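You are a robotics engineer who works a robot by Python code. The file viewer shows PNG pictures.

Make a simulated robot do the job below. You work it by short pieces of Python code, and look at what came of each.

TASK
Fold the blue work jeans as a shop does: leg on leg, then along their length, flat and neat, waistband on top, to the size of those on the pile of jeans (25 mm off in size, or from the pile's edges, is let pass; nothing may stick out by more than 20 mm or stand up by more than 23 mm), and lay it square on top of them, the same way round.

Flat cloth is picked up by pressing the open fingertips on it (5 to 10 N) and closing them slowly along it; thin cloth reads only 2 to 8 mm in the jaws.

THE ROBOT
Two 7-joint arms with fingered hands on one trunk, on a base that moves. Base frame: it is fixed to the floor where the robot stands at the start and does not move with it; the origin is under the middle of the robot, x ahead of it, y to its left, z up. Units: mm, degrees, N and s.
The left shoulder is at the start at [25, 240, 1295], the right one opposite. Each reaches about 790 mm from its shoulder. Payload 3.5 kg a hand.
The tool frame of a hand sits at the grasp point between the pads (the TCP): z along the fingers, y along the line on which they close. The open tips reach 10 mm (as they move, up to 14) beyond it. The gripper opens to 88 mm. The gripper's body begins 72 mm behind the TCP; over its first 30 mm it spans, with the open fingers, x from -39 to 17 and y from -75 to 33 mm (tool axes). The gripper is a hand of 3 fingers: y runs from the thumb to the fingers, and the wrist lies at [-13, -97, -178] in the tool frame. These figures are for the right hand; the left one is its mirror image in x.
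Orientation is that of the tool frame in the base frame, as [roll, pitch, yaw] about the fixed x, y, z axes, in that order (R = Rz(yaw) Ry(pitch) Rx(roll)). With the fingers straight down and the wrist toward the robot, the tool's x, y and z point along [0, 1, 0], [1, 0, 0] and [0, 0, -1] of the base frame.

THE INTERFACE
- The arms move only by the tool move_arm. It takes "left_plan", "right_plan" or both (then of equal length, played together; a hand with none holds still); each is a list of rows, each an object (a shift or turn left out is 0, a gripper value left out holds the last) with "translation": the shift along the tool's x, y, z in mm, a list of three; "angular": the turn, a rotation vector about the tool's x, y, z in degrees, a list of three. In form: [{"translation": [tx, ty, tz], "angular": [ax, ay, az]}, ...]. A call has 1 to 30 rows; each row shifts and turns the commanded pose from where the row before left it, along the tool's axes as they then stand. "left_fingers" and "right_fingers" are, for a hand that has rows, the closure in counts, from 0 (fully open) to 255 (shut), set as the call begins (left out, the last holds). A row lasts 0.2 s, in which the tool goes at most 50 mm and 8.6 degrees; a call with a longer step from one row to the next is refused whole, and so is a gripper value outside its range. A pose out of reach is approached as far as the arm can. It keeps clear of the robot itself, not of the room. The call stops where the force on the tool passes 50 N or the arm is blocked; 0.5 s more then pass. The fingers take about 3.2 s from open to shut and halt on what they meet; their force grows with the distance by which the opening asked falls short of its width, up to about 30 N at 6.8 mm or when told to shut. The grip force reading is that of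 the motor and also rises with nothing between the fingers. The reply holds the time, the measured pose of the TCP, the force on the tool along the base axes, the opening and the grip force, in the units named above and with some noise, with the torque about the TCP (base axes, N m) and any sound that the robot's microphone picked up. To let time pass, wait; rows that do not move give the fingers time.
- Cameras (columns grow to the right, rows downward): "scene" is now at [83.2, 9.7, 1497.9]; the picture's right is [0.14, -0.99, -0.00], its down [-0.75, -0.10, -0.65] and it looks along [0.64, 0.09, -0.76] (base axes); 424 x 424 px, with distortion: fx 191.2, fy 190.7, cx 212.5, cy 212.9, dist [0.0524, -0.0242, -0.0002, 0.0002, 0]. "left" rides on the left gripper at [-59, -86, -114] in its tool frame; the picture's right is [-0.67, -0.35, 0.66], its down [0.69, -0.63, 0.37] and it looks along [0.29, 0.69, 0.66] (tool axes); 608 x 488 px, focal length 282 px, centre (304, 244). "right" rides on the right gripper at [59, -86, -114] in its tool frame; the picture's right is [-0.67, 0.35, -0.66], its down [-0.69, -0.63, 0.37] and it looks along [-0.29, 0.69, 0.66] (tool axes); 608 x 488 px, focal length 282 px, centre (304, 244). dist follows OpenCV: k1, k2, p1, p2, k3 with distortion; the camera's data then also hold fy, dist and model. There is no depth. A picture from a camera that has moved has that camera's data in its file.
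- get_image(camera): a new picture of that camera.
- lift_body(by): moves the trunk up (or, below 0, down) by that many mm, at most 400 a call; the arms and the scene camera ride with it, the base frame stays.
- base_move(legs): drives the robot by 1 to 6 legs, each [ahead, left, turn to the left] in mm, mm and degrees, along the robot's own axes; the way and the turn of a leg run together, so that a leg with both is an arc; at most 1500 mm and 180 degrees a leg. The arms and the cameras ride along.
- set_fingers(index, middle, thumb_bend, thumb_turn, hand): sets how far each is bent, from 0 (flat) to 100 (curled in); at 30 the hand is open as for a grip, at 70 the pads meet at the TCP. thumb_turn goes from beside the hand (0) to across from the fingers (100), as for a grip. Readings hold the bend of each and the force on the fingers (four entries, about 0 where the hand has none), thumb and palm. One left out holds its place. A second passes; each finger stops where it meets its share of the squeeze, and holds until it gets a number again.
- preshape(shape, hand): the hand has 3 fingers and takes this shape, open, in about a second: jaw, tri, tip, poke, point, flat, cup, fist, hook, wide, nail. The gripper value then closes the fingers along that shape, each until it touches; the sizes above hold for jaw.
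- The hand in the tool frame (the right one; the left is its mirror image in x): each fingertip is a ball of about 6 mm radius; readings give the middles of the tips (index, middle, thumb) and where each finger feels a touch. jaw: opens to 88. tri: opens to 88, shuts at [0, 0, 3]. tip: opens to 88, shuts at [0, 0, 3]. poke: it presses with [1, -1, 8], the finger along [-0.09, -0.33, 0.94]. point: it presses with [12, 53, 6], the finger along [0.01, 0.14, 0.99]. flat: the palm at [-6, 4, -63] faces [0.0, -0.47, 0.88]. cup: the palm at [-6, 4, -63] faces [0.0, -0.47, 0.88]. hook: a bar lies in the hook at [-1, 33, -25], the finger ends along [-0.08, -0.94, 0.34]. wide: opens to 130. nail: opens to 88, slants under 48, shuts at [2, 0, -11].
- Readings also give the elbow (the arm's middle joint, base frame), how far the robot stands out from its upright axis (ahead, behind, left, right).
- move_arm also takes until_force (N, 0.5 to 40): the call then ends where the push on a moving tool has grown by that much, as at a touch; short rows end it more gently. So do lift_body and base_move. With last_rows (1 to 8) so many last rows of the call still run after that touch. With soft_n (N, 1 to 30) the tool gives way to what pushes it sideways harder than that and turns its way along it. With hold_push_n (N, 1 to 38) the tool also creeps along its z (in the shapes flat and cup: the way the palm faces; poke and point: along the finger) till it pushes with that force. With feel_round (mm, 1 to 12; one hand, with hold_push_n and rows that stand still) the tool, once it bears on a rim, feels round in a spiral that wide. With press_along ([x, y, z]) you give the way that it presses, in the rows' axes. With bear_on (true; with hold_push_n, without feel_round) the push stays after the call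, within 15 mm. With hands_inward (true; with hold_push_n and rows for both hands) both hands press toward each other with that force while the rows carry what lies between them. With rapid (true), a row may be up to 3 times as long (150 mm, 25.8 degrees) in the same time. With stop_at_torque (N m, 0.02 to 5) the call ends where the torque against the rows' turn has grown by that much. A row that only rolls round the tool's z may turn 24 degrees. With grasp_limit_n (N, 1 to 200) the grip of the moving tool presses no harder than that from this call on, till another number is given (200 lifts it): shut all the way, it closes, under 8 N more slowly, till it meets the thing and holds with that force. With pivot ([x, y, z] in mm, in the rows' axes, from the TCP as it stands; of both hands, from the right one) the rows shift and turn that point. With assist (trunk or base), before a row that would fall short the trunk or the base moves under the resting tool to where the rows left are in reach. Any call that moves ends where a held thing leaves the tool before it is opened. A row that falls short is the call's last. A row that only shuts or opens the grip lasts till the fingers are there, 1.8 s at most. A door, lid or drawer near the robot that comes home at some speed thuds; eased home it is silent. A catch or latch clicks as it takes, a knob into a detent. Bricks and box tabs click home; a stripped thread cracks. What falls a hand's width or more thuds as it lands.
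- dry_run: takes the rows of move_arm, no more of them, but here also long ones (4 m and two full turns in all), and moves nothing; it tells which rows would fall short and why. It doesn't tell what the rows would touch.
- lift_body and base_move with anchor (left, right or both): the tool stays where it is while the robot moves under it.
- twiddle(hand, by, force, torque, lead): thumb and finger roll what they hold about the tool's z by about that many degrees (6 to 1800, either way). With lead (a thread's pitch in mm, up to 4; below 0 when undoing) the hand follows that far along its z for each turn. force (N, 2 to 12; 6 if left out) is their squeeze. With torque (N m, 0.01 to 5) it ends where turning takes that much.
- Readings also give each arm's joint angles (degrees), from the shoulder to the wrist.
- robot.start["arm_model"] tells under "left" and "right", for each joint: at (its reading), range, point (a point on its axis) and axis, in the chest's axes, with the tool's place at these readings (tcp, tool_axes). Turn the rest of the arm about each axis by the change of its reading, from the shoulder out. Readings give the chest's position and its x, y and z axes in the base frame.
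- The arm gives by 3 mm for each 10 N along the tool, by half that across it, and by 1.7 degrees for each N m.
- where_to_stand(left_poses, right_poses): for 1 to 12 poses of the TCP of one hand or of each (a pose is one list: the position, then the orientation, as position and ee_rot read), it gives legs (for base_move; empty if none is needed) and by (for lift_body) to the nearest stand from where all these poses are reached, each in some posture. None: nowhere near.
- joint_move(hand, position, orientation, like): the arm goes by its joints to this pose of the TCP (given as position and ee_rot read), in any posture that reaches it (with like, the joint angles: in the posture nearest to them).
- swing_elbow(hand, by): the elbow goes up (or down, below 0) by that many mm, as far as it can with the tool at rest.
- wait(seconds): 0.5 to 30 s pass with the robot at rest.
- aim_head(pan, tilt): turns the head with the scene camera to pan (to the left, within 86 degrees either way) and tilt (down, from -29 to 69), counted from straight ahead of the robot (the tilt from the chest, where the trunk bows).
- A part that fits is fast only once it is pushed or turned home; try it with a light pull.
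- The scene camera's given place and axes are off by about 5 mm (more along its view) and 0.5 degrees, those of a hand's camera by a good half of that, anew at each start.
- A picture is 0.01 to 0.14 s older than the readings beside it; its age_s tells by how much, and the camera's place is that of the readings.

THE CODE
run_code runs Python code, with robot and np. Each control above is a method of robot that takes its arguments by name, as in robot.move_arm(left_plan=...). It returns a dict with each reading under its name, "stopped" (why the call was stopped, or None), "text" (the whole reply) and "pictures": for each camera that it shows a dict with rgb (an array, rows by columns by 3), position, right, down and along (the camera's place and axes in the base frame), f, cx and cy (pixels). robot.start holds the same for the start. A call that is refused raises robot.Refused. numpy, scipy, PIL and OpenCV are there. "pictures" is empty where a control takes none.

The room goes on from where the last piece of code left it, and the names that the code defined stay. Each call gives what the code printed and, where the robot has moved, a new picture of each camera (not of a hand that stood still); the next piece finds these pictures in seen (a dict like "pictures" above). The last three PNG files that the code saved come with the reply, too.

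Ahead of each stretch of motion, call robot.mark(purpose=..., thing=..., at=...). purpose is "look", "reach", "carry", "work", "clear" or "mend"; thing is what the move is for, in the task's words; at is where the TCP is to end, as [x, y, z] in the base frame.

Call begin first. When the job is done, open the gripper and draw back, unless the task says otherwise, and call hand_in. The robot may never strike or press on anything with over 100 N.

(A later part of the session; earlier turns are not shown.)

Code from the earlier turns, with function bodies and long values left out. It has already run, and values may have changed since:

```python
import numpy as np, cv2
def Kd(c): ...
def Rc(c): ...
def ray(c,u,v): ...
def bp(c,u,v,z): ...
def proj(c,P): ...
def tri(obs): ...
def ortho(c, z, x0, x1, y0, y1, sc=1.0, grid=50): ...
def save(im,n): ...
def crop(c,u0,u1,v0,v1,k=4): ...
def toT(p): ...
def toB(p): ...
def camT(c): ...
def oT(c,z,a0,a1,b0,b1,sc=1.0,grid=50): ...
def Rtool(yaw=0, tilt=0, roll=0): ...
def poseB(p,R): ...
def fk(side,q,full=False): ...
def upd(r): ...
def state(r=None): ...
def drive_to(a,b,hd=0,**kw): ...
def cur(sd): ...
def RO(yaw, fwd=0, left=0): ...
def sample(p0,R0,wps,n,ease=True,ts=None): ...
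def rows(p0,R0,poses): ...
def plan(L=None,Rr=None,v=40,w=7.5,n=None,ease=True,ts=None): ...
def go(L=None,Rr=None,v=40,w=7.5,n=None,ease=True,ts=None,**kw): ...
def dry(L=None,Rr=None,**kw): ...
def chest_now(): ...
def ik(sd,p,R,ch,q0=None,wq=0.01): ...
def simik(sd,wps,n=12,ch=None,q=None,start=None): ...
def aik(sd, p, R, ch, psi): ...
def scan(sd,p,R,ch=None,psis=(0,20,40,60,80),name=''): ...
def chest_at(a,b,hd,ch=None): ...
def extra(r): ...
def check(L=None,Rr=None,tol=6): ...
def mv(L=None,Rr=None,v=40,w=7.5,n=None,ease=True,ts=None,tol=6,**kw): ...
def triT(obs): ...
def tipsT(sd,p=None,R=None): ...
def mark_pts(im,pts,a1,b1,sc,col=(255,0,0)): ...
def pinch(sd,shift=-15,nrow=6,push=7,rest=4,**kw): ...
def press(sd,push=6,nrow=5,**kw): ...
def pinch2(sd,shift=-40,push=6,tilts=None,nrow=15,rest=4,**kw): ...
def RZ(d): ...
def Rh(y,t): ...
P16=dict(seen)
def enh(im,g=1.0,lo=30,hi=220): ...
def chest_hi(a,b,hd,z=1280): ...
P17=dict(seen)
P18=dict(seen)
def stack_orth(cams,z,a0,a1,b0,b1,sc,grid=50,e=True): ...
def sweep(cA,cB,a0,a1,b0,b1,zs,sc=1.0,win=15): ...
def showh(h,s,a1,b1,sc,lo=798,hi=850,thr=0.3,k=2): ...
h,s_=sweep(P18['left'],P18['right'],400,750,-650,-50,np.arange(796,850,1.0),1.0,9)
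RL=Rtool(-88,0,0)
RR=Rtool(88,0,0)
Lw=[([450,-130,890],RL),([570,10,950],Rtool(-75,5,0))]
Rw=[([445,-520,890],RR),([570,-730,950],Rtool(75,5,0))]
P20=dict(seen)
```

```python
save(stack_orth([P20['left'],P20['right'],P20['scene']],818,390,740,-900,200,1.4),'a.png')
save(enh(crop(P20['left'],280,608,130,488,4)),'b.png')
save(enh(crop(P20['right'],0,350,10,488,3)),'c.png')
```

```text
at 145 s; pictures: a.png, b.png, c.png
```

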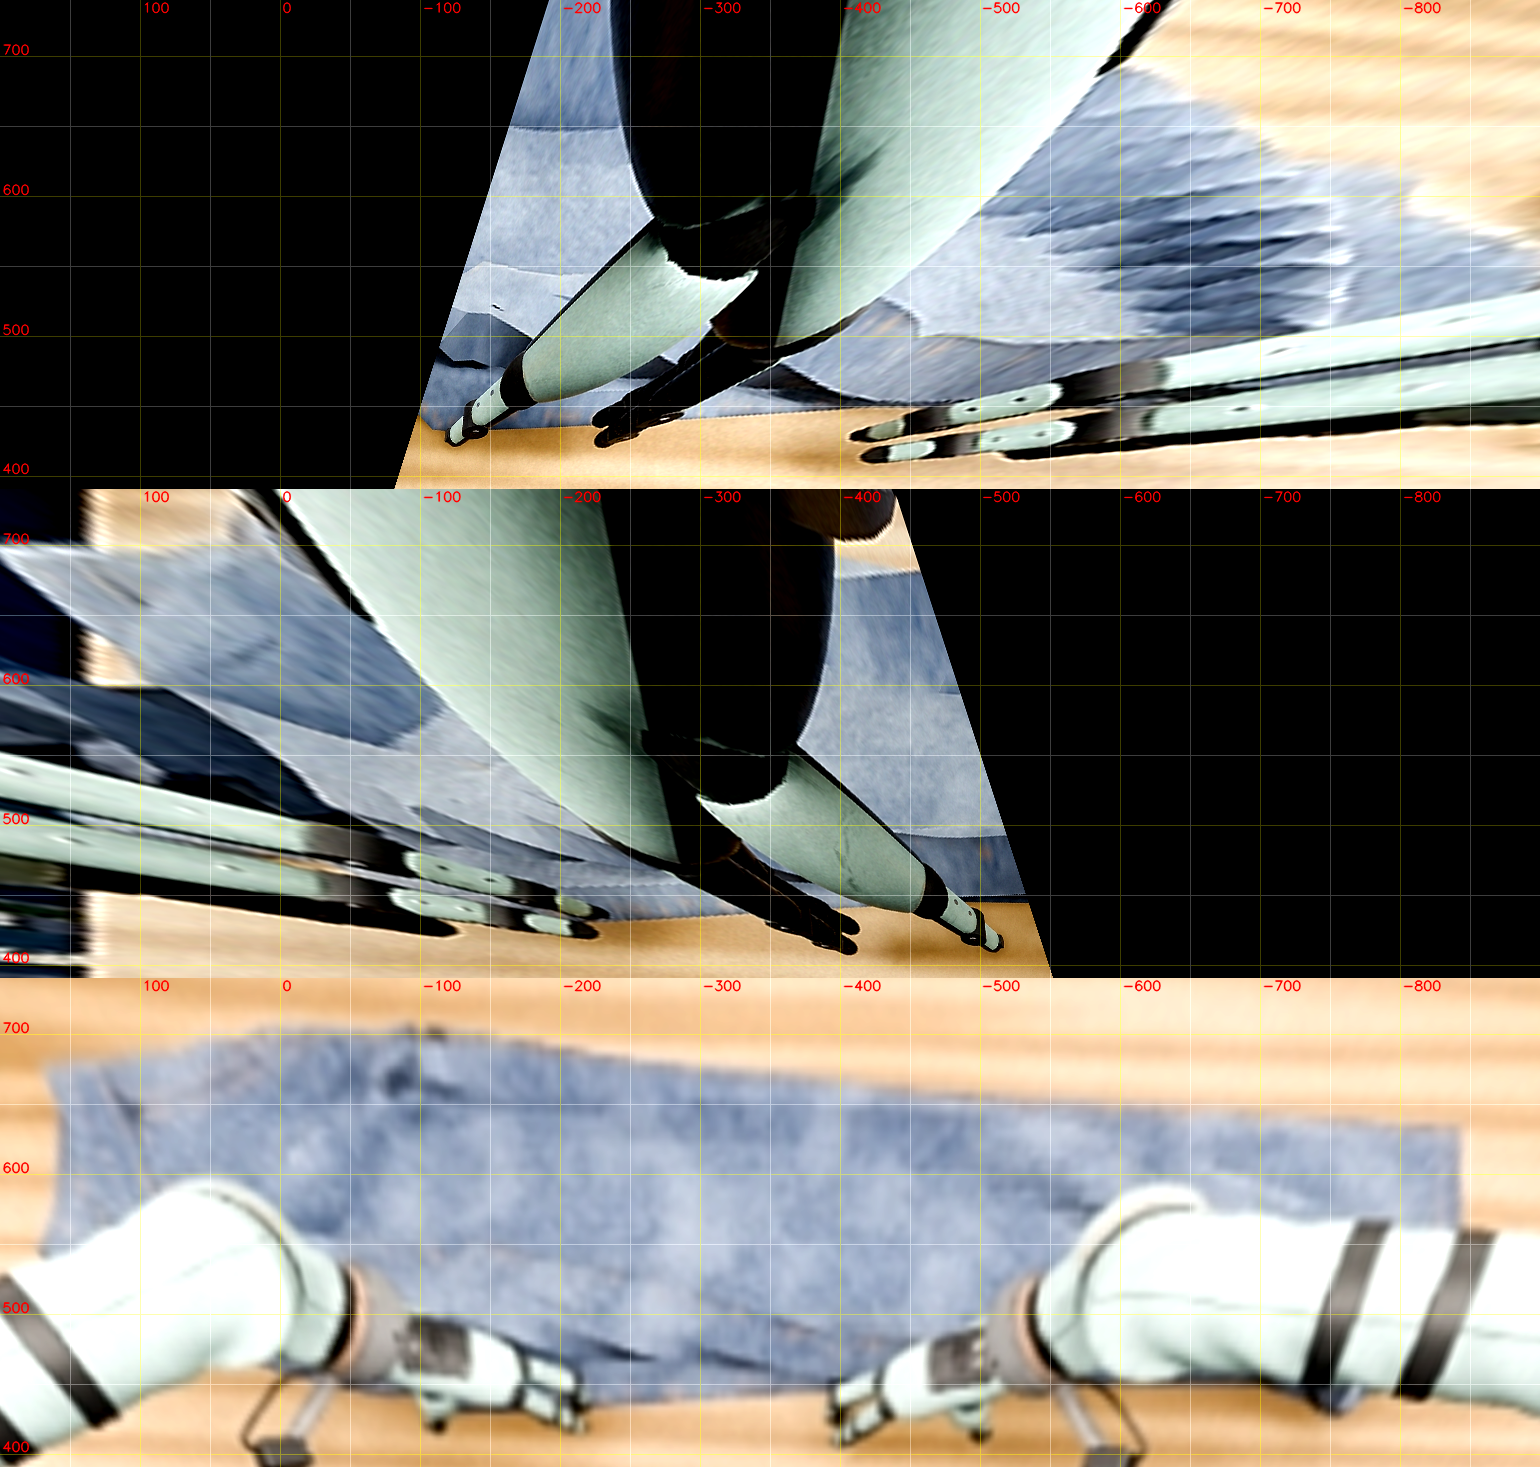

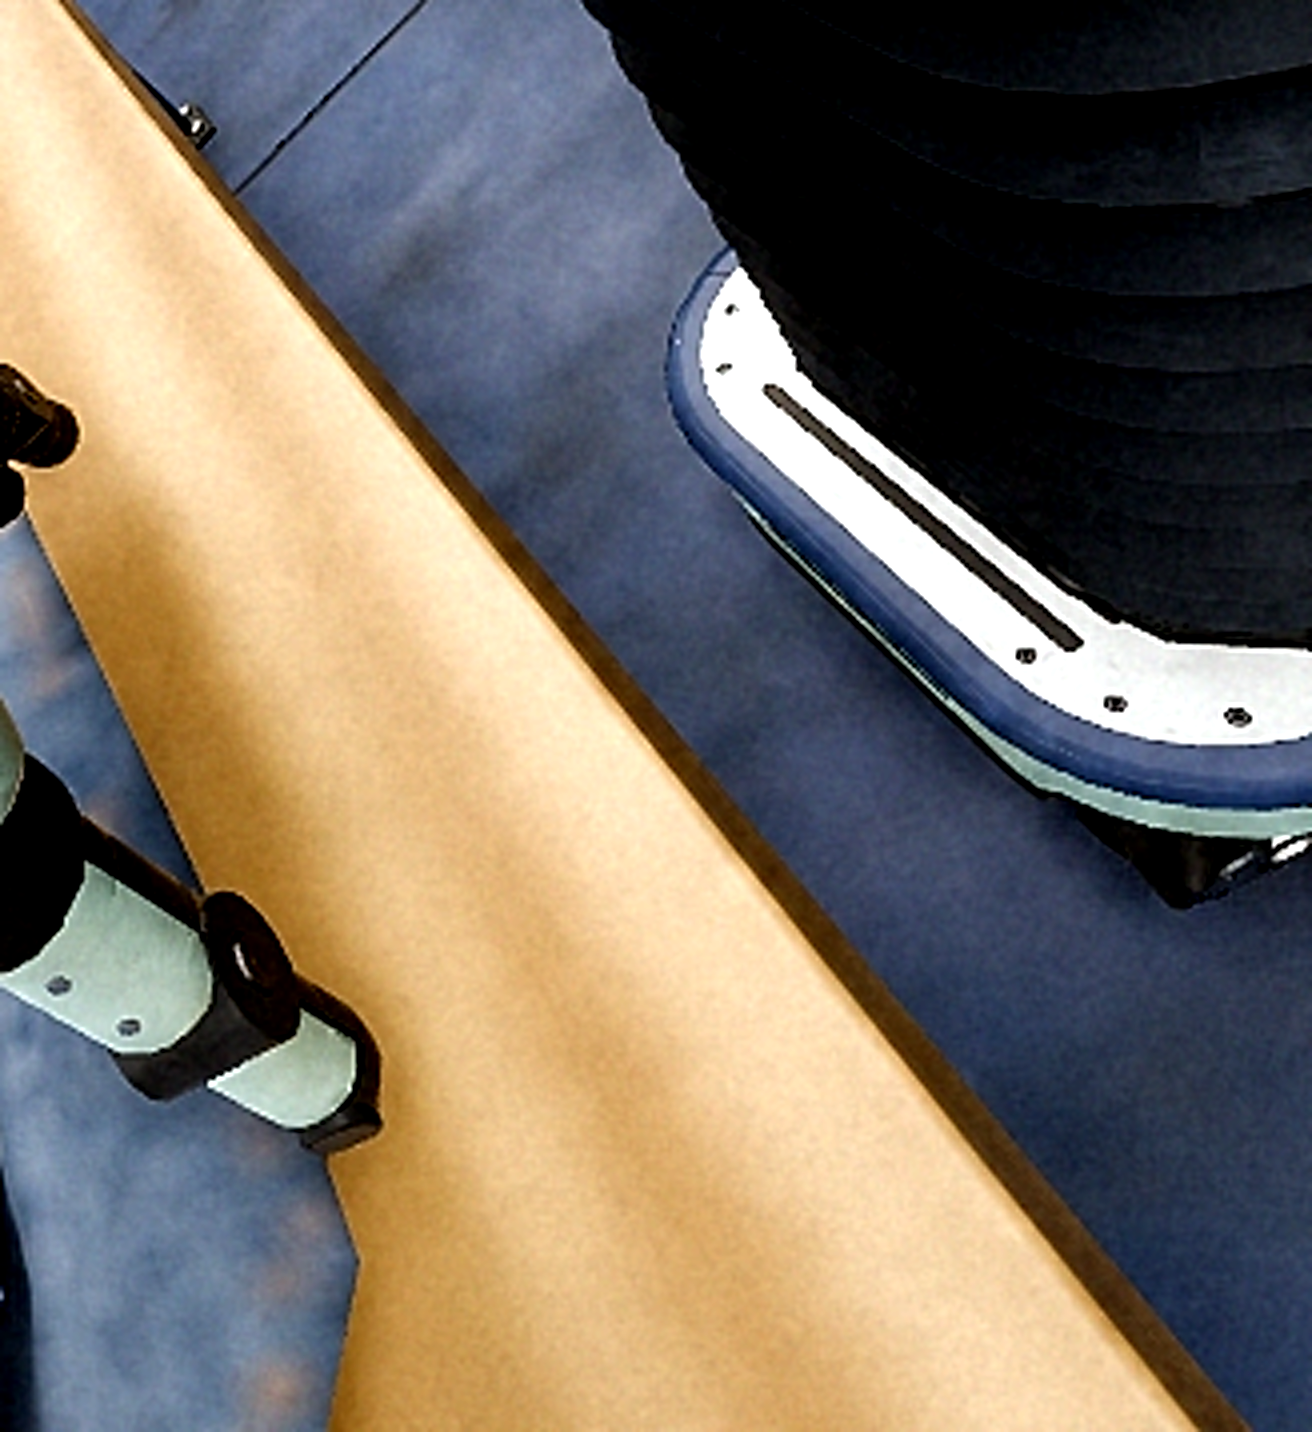

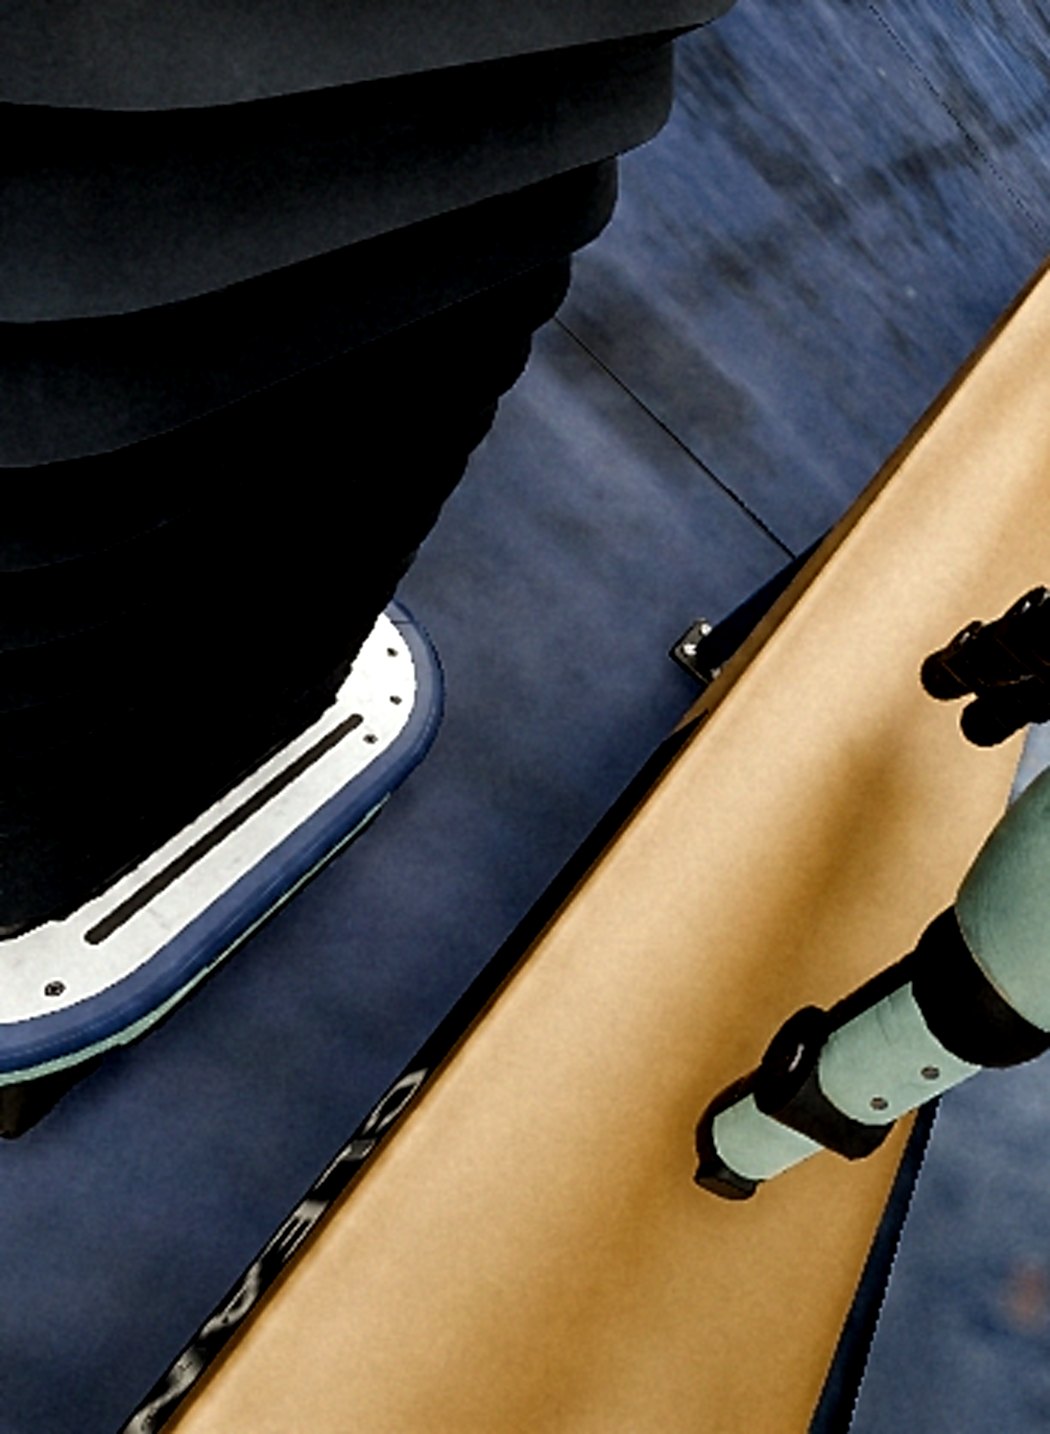

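```python
P20=dict(seen)
def enh(im,g=1.0,lo=15,hi=225): return (255*np.clip((im.astype(float)-lo)/(hi-lo),0,1)**g).astype(np.uint8)
save(stack_orth([P20['left'],P20['right'],P20['scene']],818,400,730,-900,200,1.4),'a.png')
save(enh(crop(P20['left'],280,608,130,488,3)),'b.png')
save(enh(crop(P20['right'],0,350,10,488,2.5)),'c.png')
```

```text
at 145 s; pictures: a.png, b.png, c.png
```

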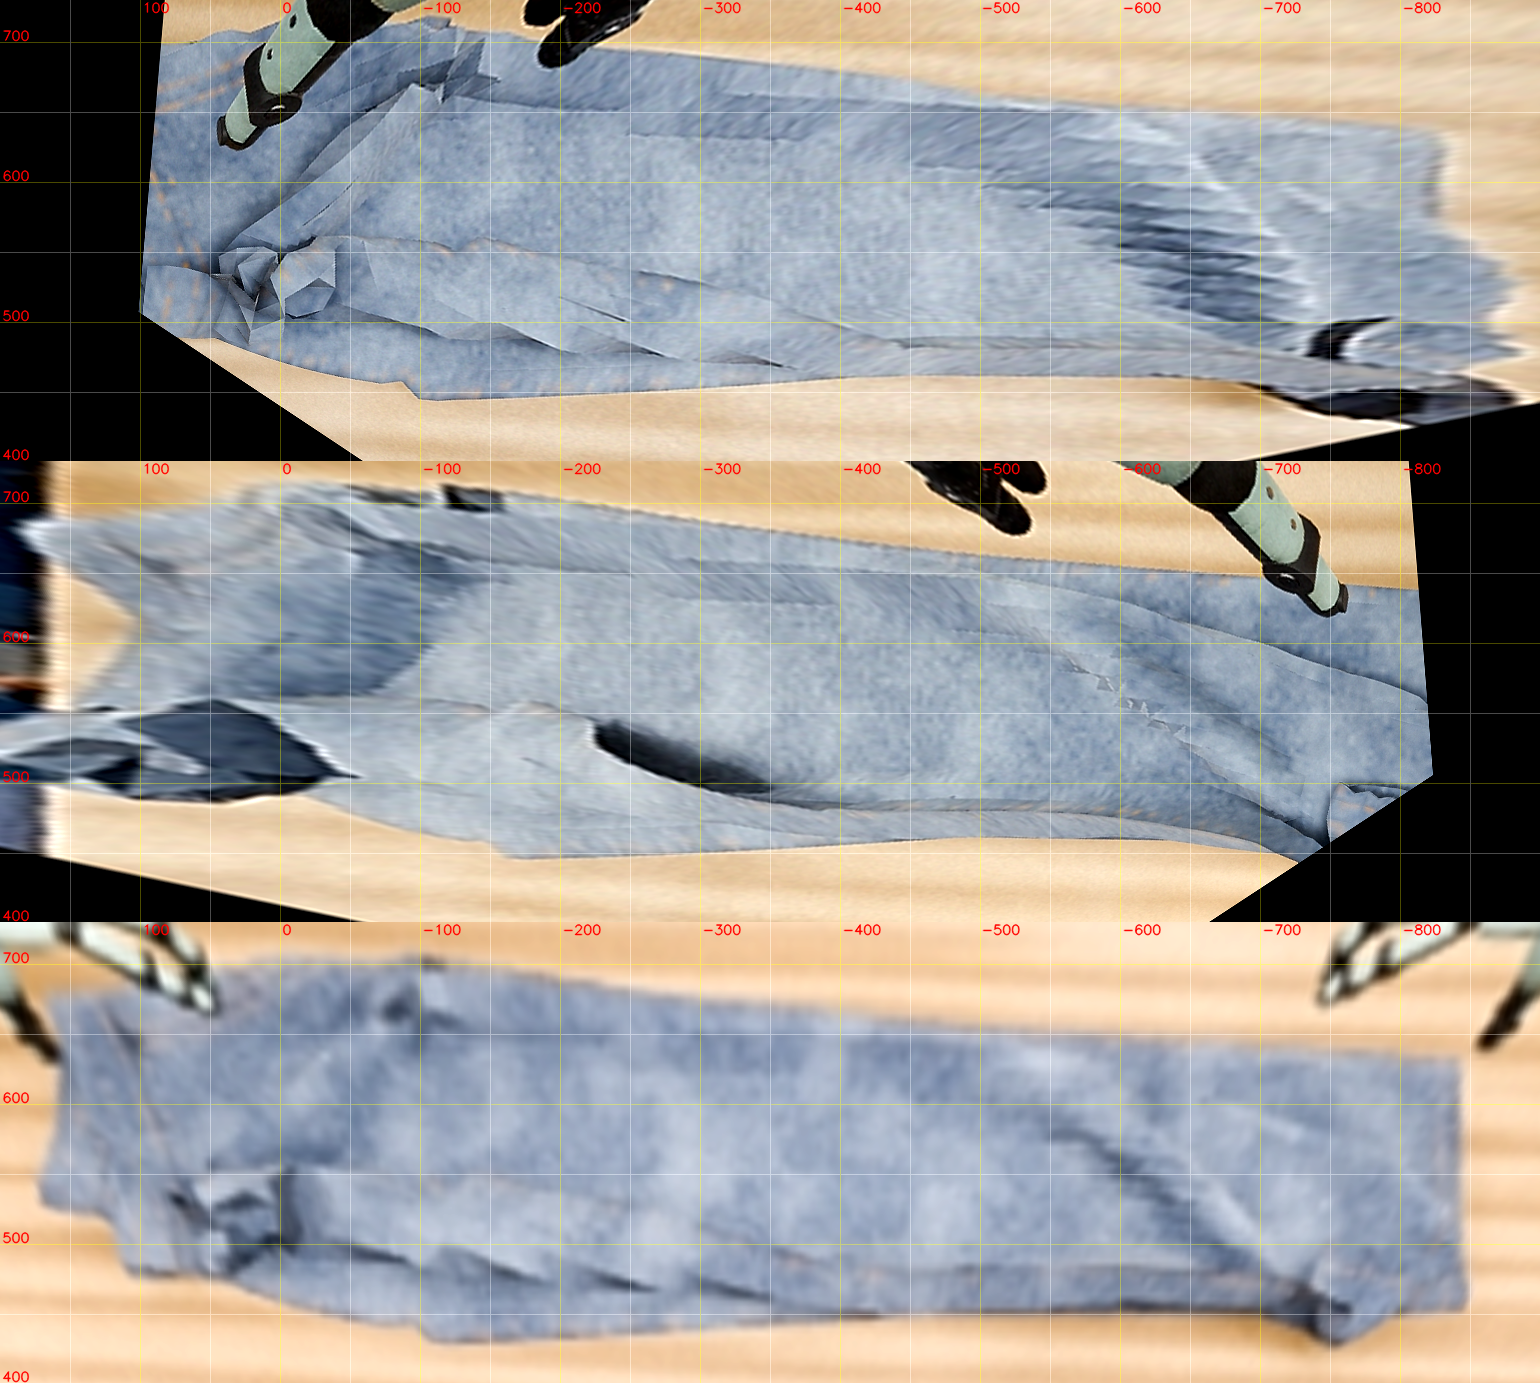

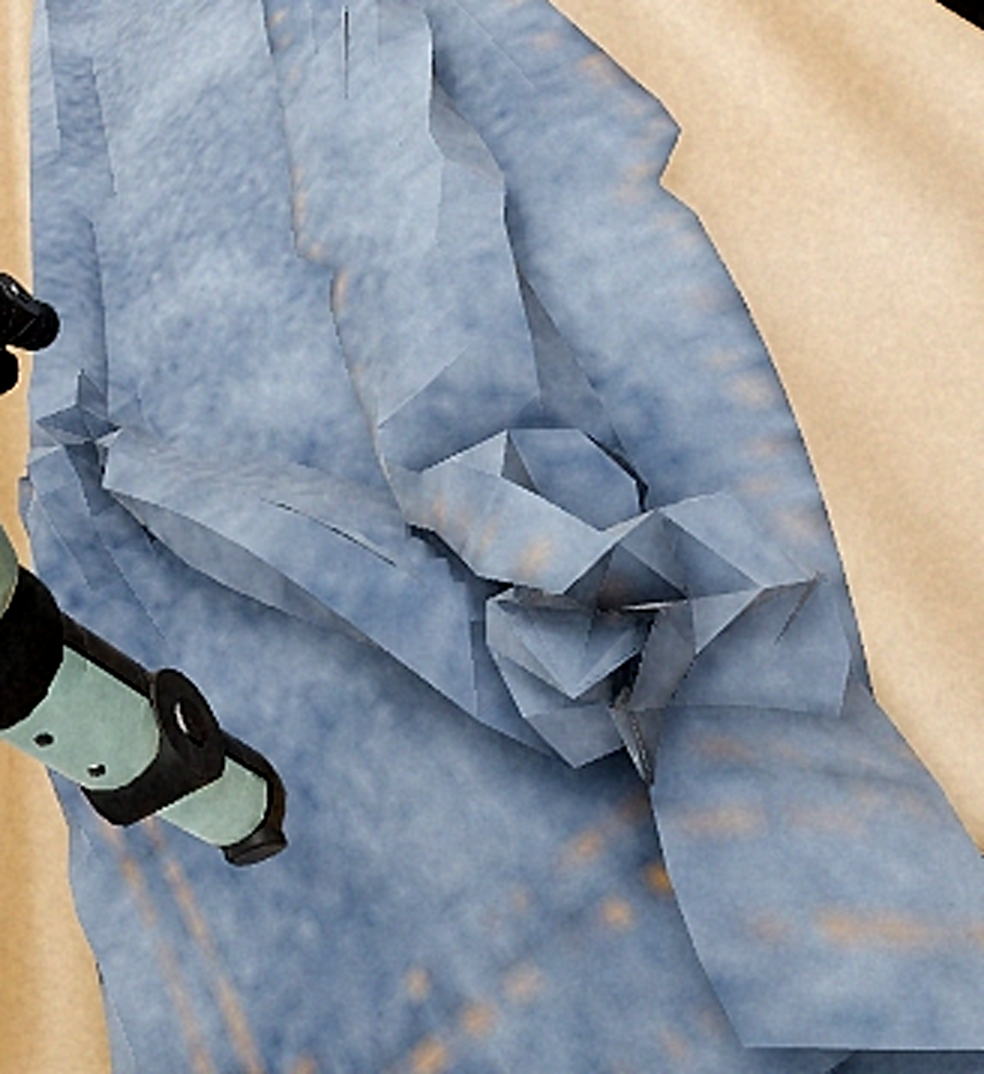

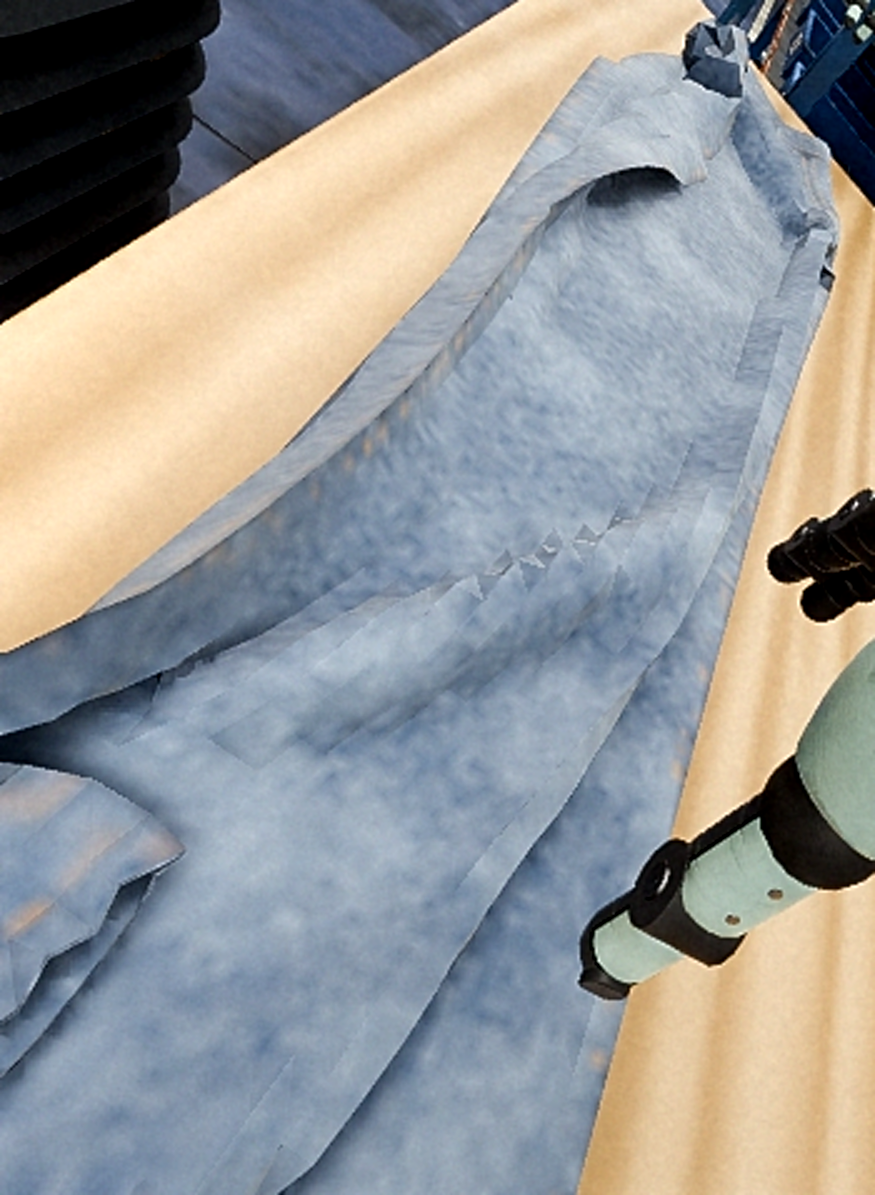

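```python
robot.mark(purpose='mend',thing='waist and hem corners of the upper leg',at=list(toB([480,-790,885])))
Lw=[([520,70,885],Rtool(0,0,0))]; Rw=[([485,-792,885],Rtool(22,0,0))]
simik('left',Lw,4); simik('right',Rw,4)
r=mv(Lw,Rw,v=40)
```

```text
left [557.  24. 934.] [ 30.  72. -44.  82. 130. -56. -48.] 1.5 [ 240.  159. 1194.]
left [545.  40. 917.] [ 27.  78. -48.  91. 115. -36. -29.] 2.6 [ 218.  172. 1211.]
left [532.  55. 901.] [ 18.  77. -42.  97.  81. -32.  12.] 5.3 [ 195.  176. 1201.]
left [520.  70. 885.] [  8.  71. -30. 101.  56. -46.  48.] 3.1 [ 169.  169. 1163.]
right [ 548. -746.  934.] [ 39.  76. -58.  78. 146. -56. -63.] 1.2 [ 248. -860. 1223.]
right [ 527. -761.  918.] [ 34.  81. -61.  86. 140. -40. -57.] 1.2 [ 222. -872. 1236.]
right [ 506. -777.  901.] [ 33.  86. -68.  92. 133. -24. -48.] 1.9 [ 207. -879. 1252.]
right [ 485. -792.  885.] [ 43.  89. -88.  97. 126.  -6. -38.] 6.3 [ 211. -879. 1275.]
left T [520.8  70.1 885. ] y [ 1.    0.01 -0.  ] z [-0.   -0.01 -1.  ] F [ 1.5 -0.9  0.9] open 88.0 grip 0.2 q [16.4, 77.7, -44.7, 102.0, 50.3, -39.2, 59.4] elb [ 188.  176. 1201.]
right T [ 485.7 -791.6  885.7] y [ 0.93  0.37 -0.  ] z [-0. -0. -1.] F [-1.8 -1.   0.8] open 86.4 grip 0.0 q [40.2, 89.4, -82.8, 98.7, 92.7, -7.8, -4.7] elb [ 206. -881. 1274.]
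t 147.6 base T [  98. -349.] -0.4 chest T [  77.4 -349.7 1274.6] chest z ax [ 0.032 -0.     1.   ] out [490.0, 260.0, 590.0, 590.0] trunk [-349.0, 105.0] stopped None
at 148 s; pictures: scene, right, left
```

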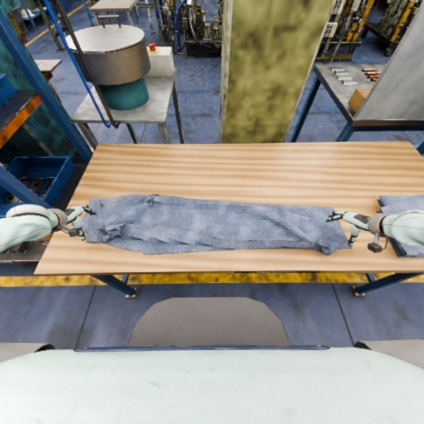

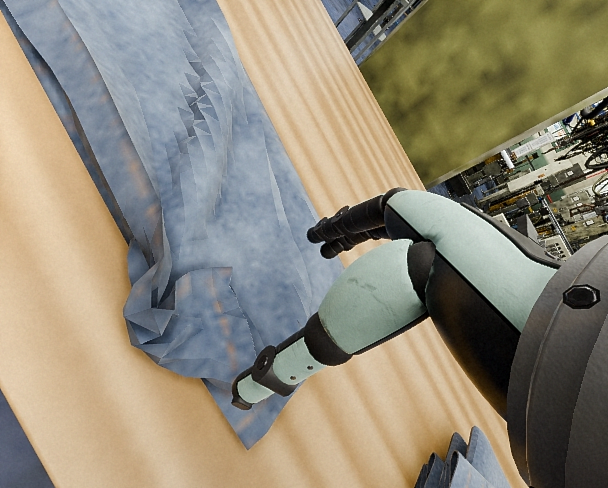

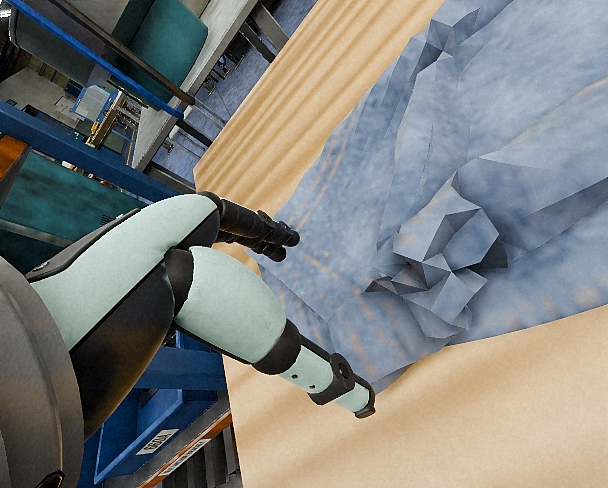

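```python
P21=dict(seen)
print('hem tip',triT([(P21['right'],232,268),(P20['right'],74,351)]))
def sweepN(cams,a0,a1,b0,b1,zs,sc=1.0,win=7):
    sco=[]
    for z in zs:
        I=[];V=[]
        for c in cams:
            A=oT(c,z,a0,a1,b0,b1,sc,0).astype(np.float32)
            blue=(A[...,2]>A[...,1]+4)|((A[...,0]>A[...,2]+5)&(A.sum(2)>150))
            V.append(cv2.GaussianBlur(blue.astype(np.float32),(0,0),3*sc)>0.7)
            A=cv2.GaussianBlur(A.mean(2),(0,0),1.2*sc); I.append(A-cv2.GaussianBlur(A,(0,0),7*sc))
        g=lambda x: cv2.GaussianBlur(x,(0,0),win*sc)
        num=0;den=0
        for i in range(len(I)):
            for j in range(i):
                v=(V[i]&V[j]).astype(np.float32); n=g(I[i]*I[j]*v)/np.sqrt(g(I[i]**2*v)*g(I[j]**2*v)+1e-6)
                num=num+n*v; den=den+v
        sco.append(num/np.maximum(den,1))
    sco=np.array(sco); return np.array(zs)[sco.argmax(0)],sco.max(0)
def hview(cams,a0,a1,b0,b1,z,zs=np.arange(798,862,1.5),k=3,step=15,thr=0.45,win=6):
    h,s=sweepN(cams,a0,a1,b0,b1,zs,1.0,win)
    im=enh(oT(cams[0],z,a0,a1,b0,b1,k,50)); im2=im.copy()
    for i in range(step//2,h.shape[0],step):
        for j in range(step//2,h.shape[1],step):
            if s[i,j]>thr: cv2.putText(im2,str(int(h[i,j]-800)),(j*k-8,i*k+4),0,0.42,(255,255,0) if s[i,j]>0.65 else (255,120,120),1,cv2.LINE_AA)
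    return np.hstack([im,im2])
save(hview([P21['left'],P20['left'],P16['left']],430,700,-80,190,820),'a.png')
save(hview([P21['right'],P20['right'],P16['right']],400,670,-900,-630,820),'b.png')
```

```text
hem tip (array([ 500.7, -759.5,  826.4]), [array([-0.2, -0.9]), array([-1.,  1.])])
at 148 s; pictures: a.png, b.png
```

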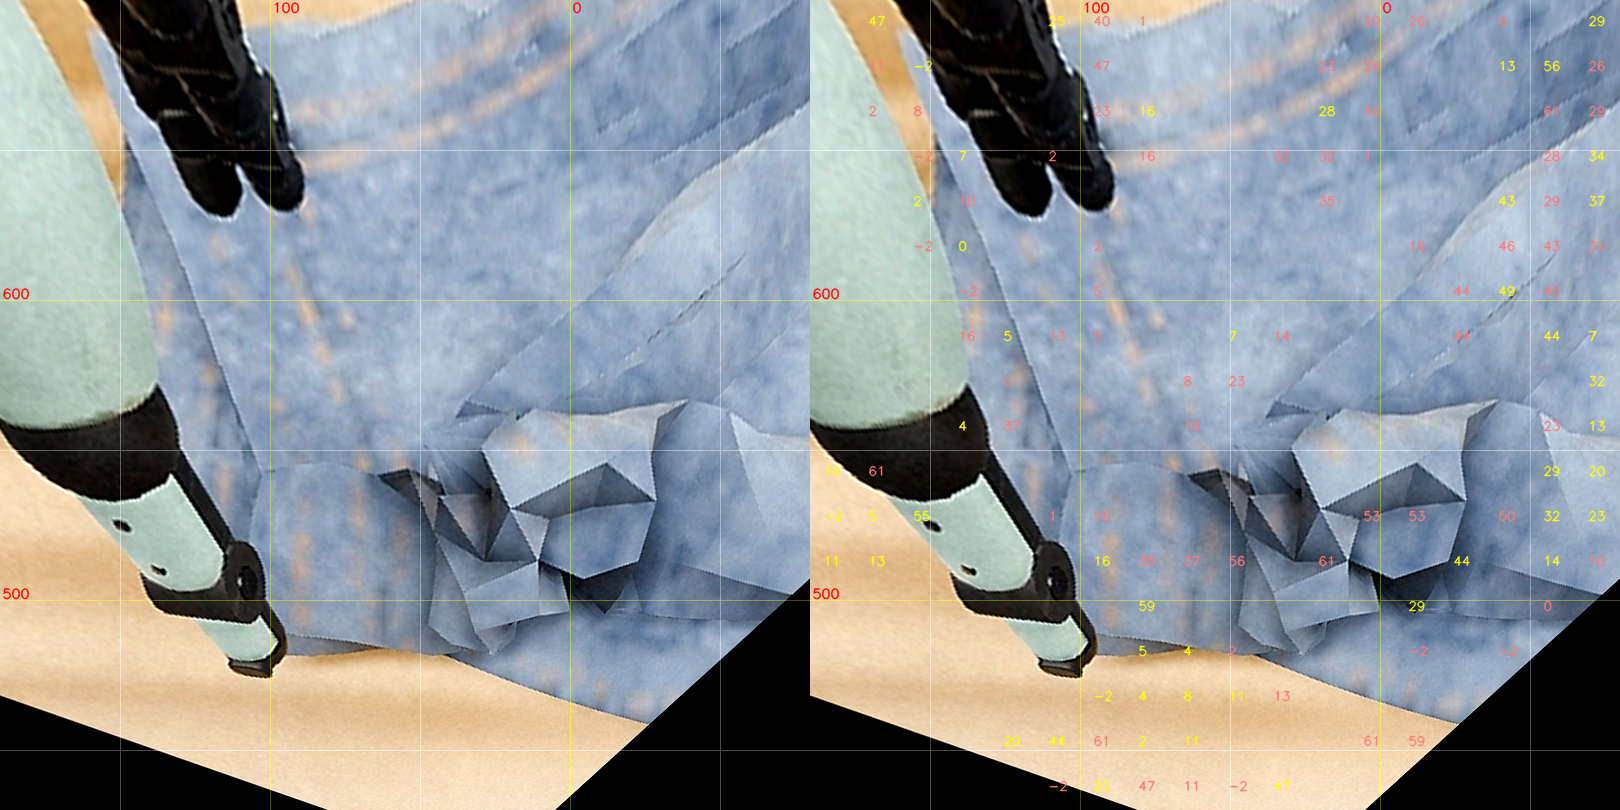

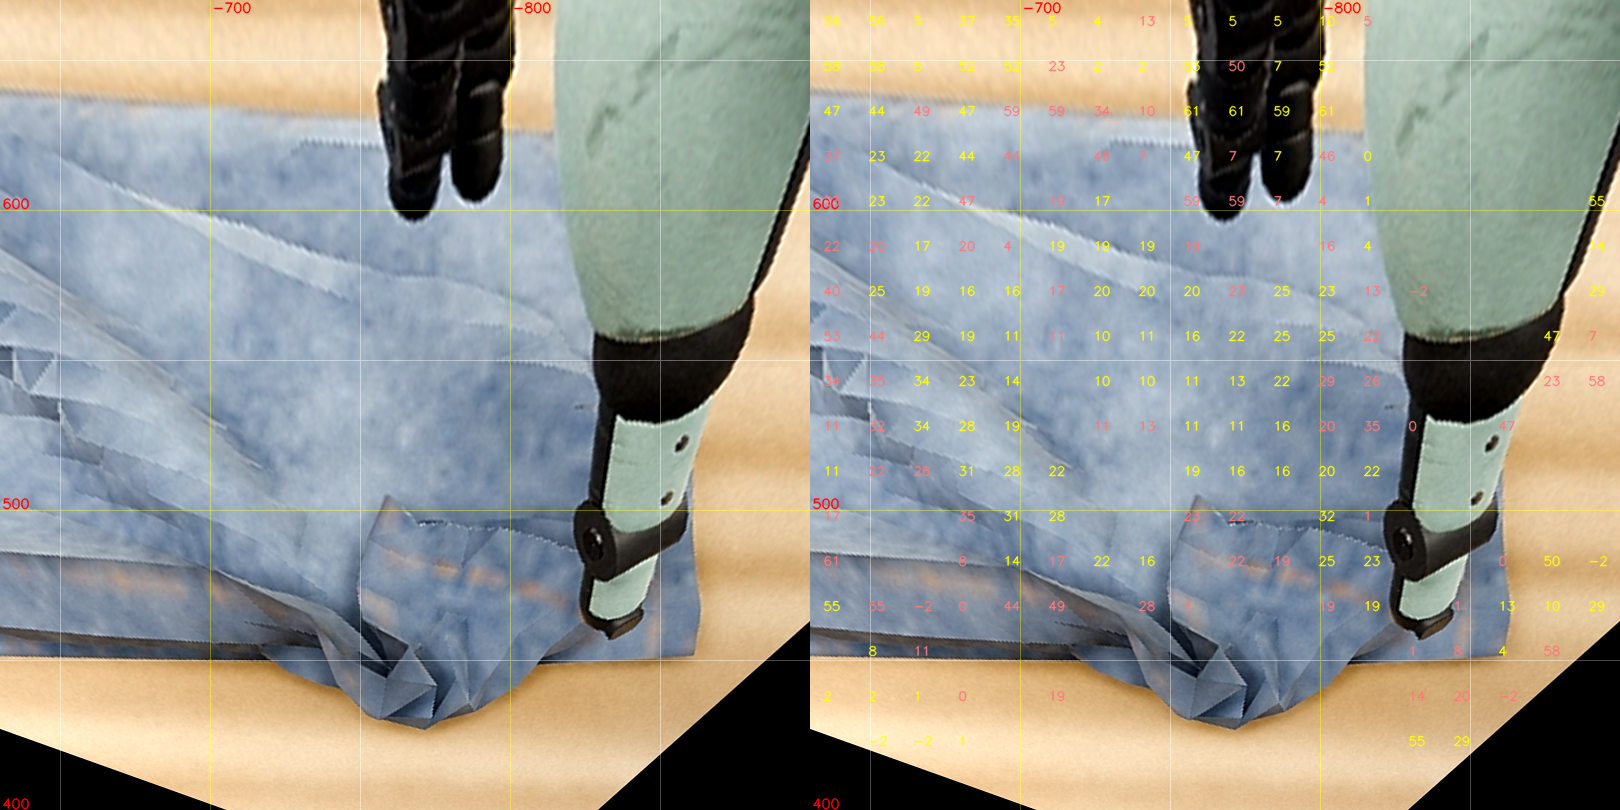

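```python
def zoomgrid(c,u0,u1,v0,v1,k=6,lo=30,hi=200):
    im=enh(crop(c,u0,u1,v0,v1,k),1,lo,hi)
    for u in range((u0//20+1)*20,u1,20):
        x=int((u-u0+0.5)*k); cv2.line(im,(x,0),(x,8),(255,255,0),1); cv2.putText(im,str(u),(x-12,20),0,0.4,(255,0,0),1)
    for v in range((v0//20+1)*20,v1,20):
        y=int((v-v0+0.5)*k); cv2.line(im,(0,y),(8,y),(255,255,0),1); cv2.putText(im,str(v),(10,y+4),0,0.4,(255,0,0),1)
    return im
save(np.hstack([zoomgrid(P21['left'],300,440,260,400,5),zoomgrid(P17['left'],280,420,348,488,5)]),'a.png')
save(np.hstack([zoomgrid(P20['left'],468,608,348,488,5),zoomgrid(P16['left'],290,430,330,470,5)]),'b.png')
for z in (810,820,830): print(z,np.round(bp(camT(P20['left']),528.3,478.3,z)),[np.round(proj(camT(c),bp(camT(P20['left']),528.3,478.3,z))[0]) for c in (P21['left'],P17['left'],P16['left'])])
```

```text
810 [542.  95. 810.] [array([342., 319.]), array([343., 439.]), array([352., 337.])]
820 [539.  95. 820.] [array([336., 319.]), array([341., 437.]), array([349., 333.])]
830 [537.  94. 830.] [array([330., 318.]), array([338., 435.]), array([346., 327.])]
at 148 s; pictures: a.png, b.png
```

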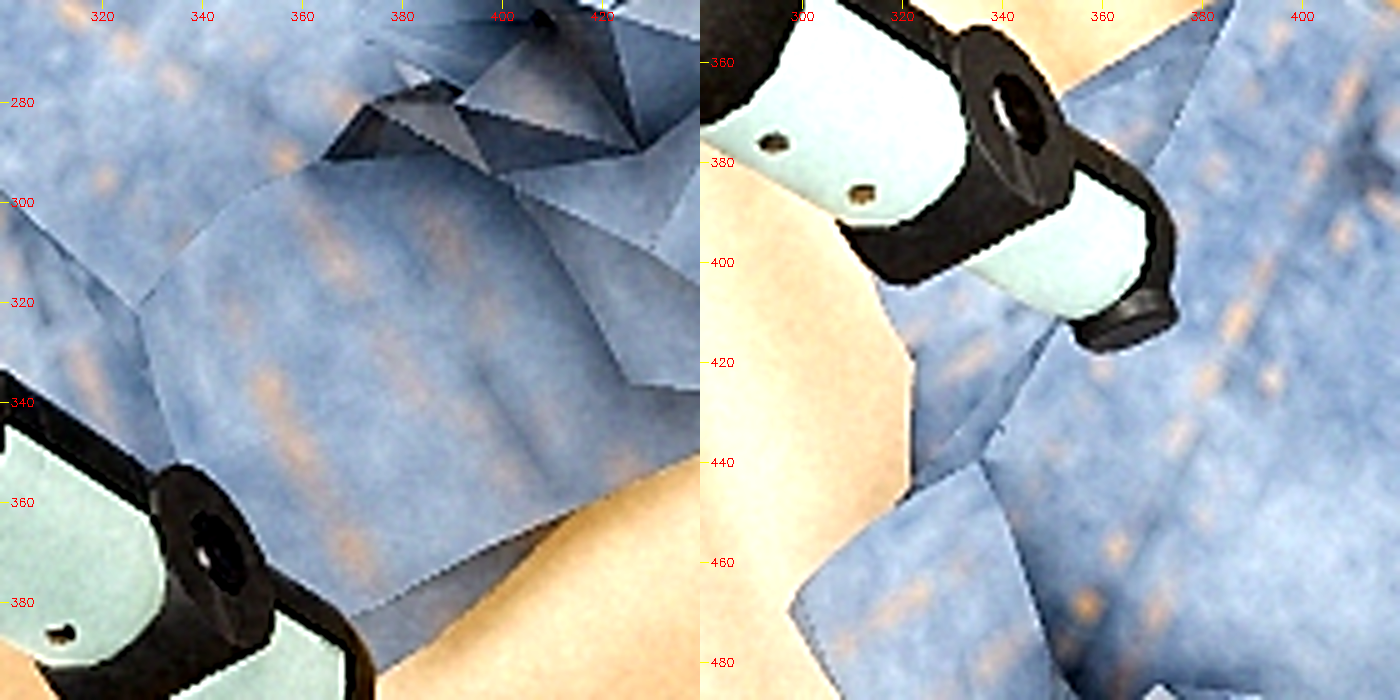

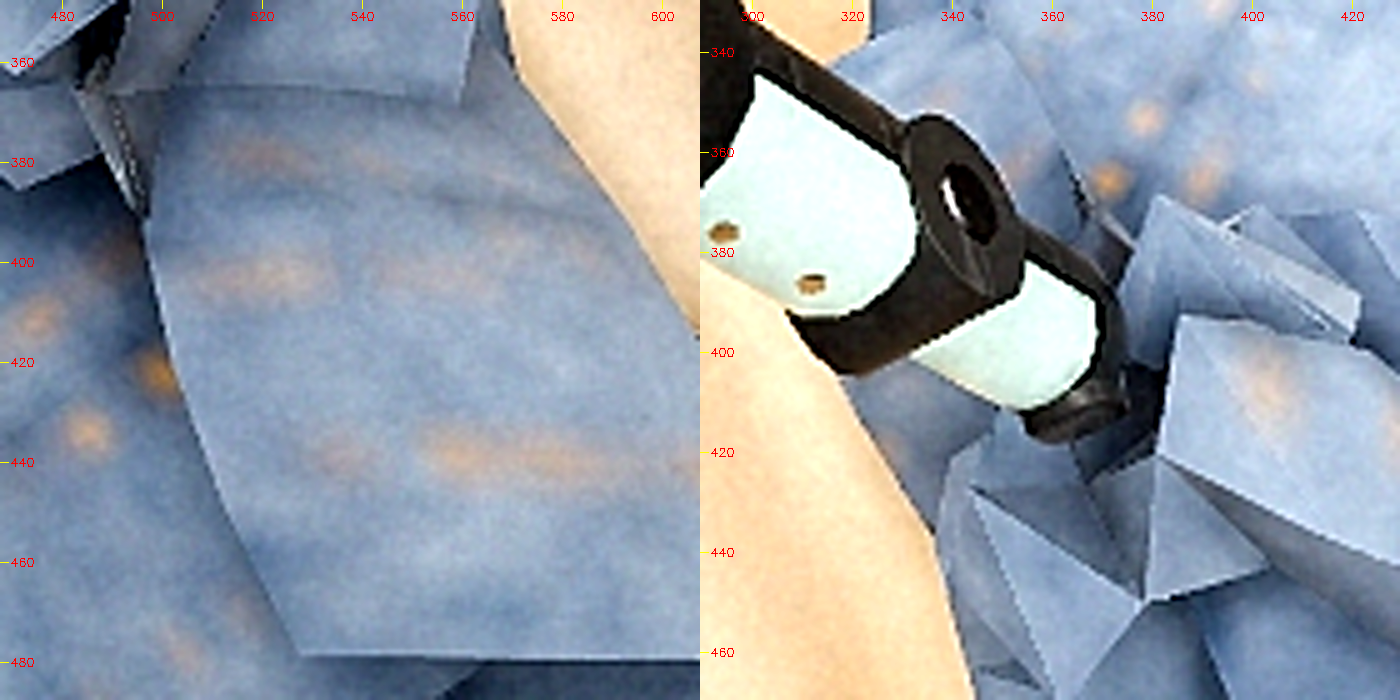

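```python
r=upd(robot.swing_elbow(hand='right',by=-170)); extra(r)
r=upd(robot.swing_elbow(hand='left',by=-110)); extra(r); state()
RL=Rtool(0,0,0); RR=Rtool(33,0,0)
def tcp_for_tip(tip,R,y=49.6,z=2.5,x=0): return np.array(tip,float)-R@np.array([x,y,z])
L0=tcp_for_tip([558,81,817],RL,x=2); R0=tcp_for_tip([520,-750,815.5],RR,x=-2)
L1=tcp_for_tip([520,81,817],RL,x=2); R1=tcp_for_tip([488,-771,815.5],RR,x=-2)
r=mv([(L0+[0,0,25],RL),(L0,RL)],[(R0+[0,0,25],RR),(R0,RR)],v=18)
r=mv([(L1,RL)],[(R1,RR)],v=9)
```

```text
left T [519.7  70.1 884.8] y [ 1.  0. -0.] z [ 0. -0. -1.] F [ 1.2 -0.3  0.3] open 88.0 grip 0.0 q [-0.2, 53.1, -8.0, 101.0, 58.1, -61.6, 34.3] elb [ 139.  129. 1090.]
right T [ 484.8 -791.8  884.8] y [ 0.93  0.38 -0.  ] z [-0.  0. -1.] F [ 0.5 -1.9  0. ] open 86.4 grip 0.1 q [-5.0, 54.9, -1.1, 96.2, 84.7, -60.3, -7.1] elb [ 114. -837. 1100.]
t 150.7 base T [  98. -349.] -0.4 chest T [  76.6 -350.  1274.8] chest z ax [ 0.032 -0.     1.   ] out [490.0, 260.0, 550.0, 560.0] trunk [-349.0, 105.0] stopped None
left T [508.6  78.9 819.5] y [1. 0. 0.] z [ 0. -0. -1.] F [0.1 0.2 0.5] open 88.0 grip 0.0 q [-1.3, 48.4, -11.2, 91.5, 52.7, -50.2, 25.9] elb [ 133.  112. 1069.]
right T [ 477.2 -775.6  818.3] y [ 0.84  0.54 -0.  ] z [ 0. -0. -1.] F [-0.7 -0.4  0.1] open 86.4 grip 0.0 q [-2.2, 48.5, -5.8, 85.5, 89.7, -57.8, -29.5] elb [ 125. -814. 1072.]
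t 152.3 base T [  98. -349.] -0.4 chest T [  76.6 -349.7 1274.8] chest z ax [ 0.032 -0.     1.   ] out [470.0, 260.0, 530.0, 550.0] trunk [-349.0, 105.0] stopped None
left T [470.7  78.6 820.2] y [ 1. -0.  0.] z [ 0.    0.01 -1.  ] F [ 0.6  1.1 -0.1] open 88.0 grip 0.2 q [-8.8, 49.7, -9.1, 98.2, 50.5, -49.1, 27.3] elb [  97.  118. 1076.]
right T [ 445.6 -796.1  817.8] y [ 0.84  0.54 -0.  ] z [ 0. -0. -1.] F [ 0.6 -0.2  0.3] open 86.4 grip 0.1 q [-8.0, 50.2, -2.6, 87.2, 93.5, -57.0, -34.0] elb [  98. -821. 1080.]
t 153.9 base T [  98. -349.] -0.4 chest T [  76.  -349.8 1274.8] chest z ax [ 0.031 -0.     1.   ] out [440.0, 260.0, 540.0, 560.0] trunk [-349.0, 105.0] stopped None
at 154 s; pictures: scene, right, left
```

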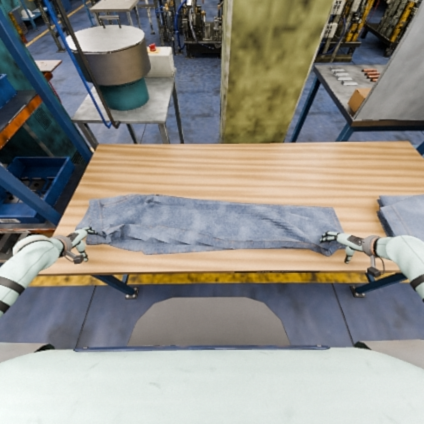

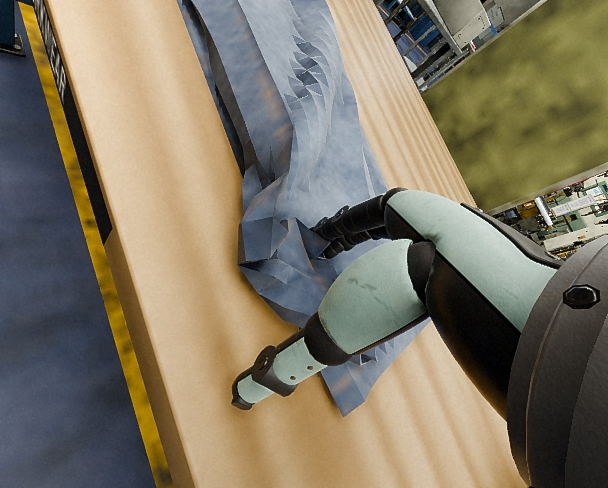

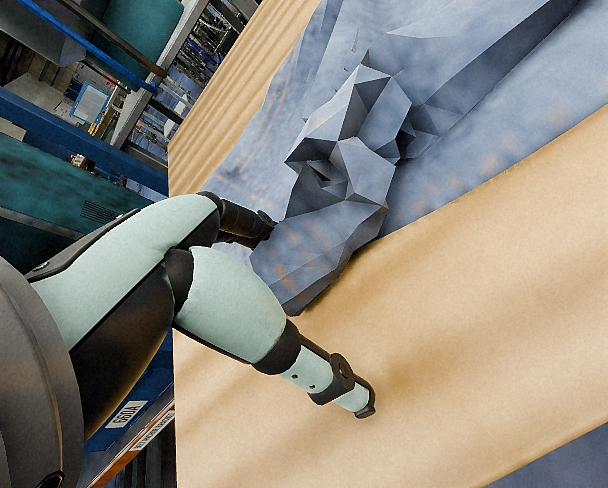

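```python
P22=dict(seen)
save(np.hstack([zoomgrid(P22['left'],200,420,120,340,4,10,200),zoomgrid(P22['right'],210,430,150,370,4,10,200)]),'a.png')
```

```text
at 154 s; pictures: a.png
```

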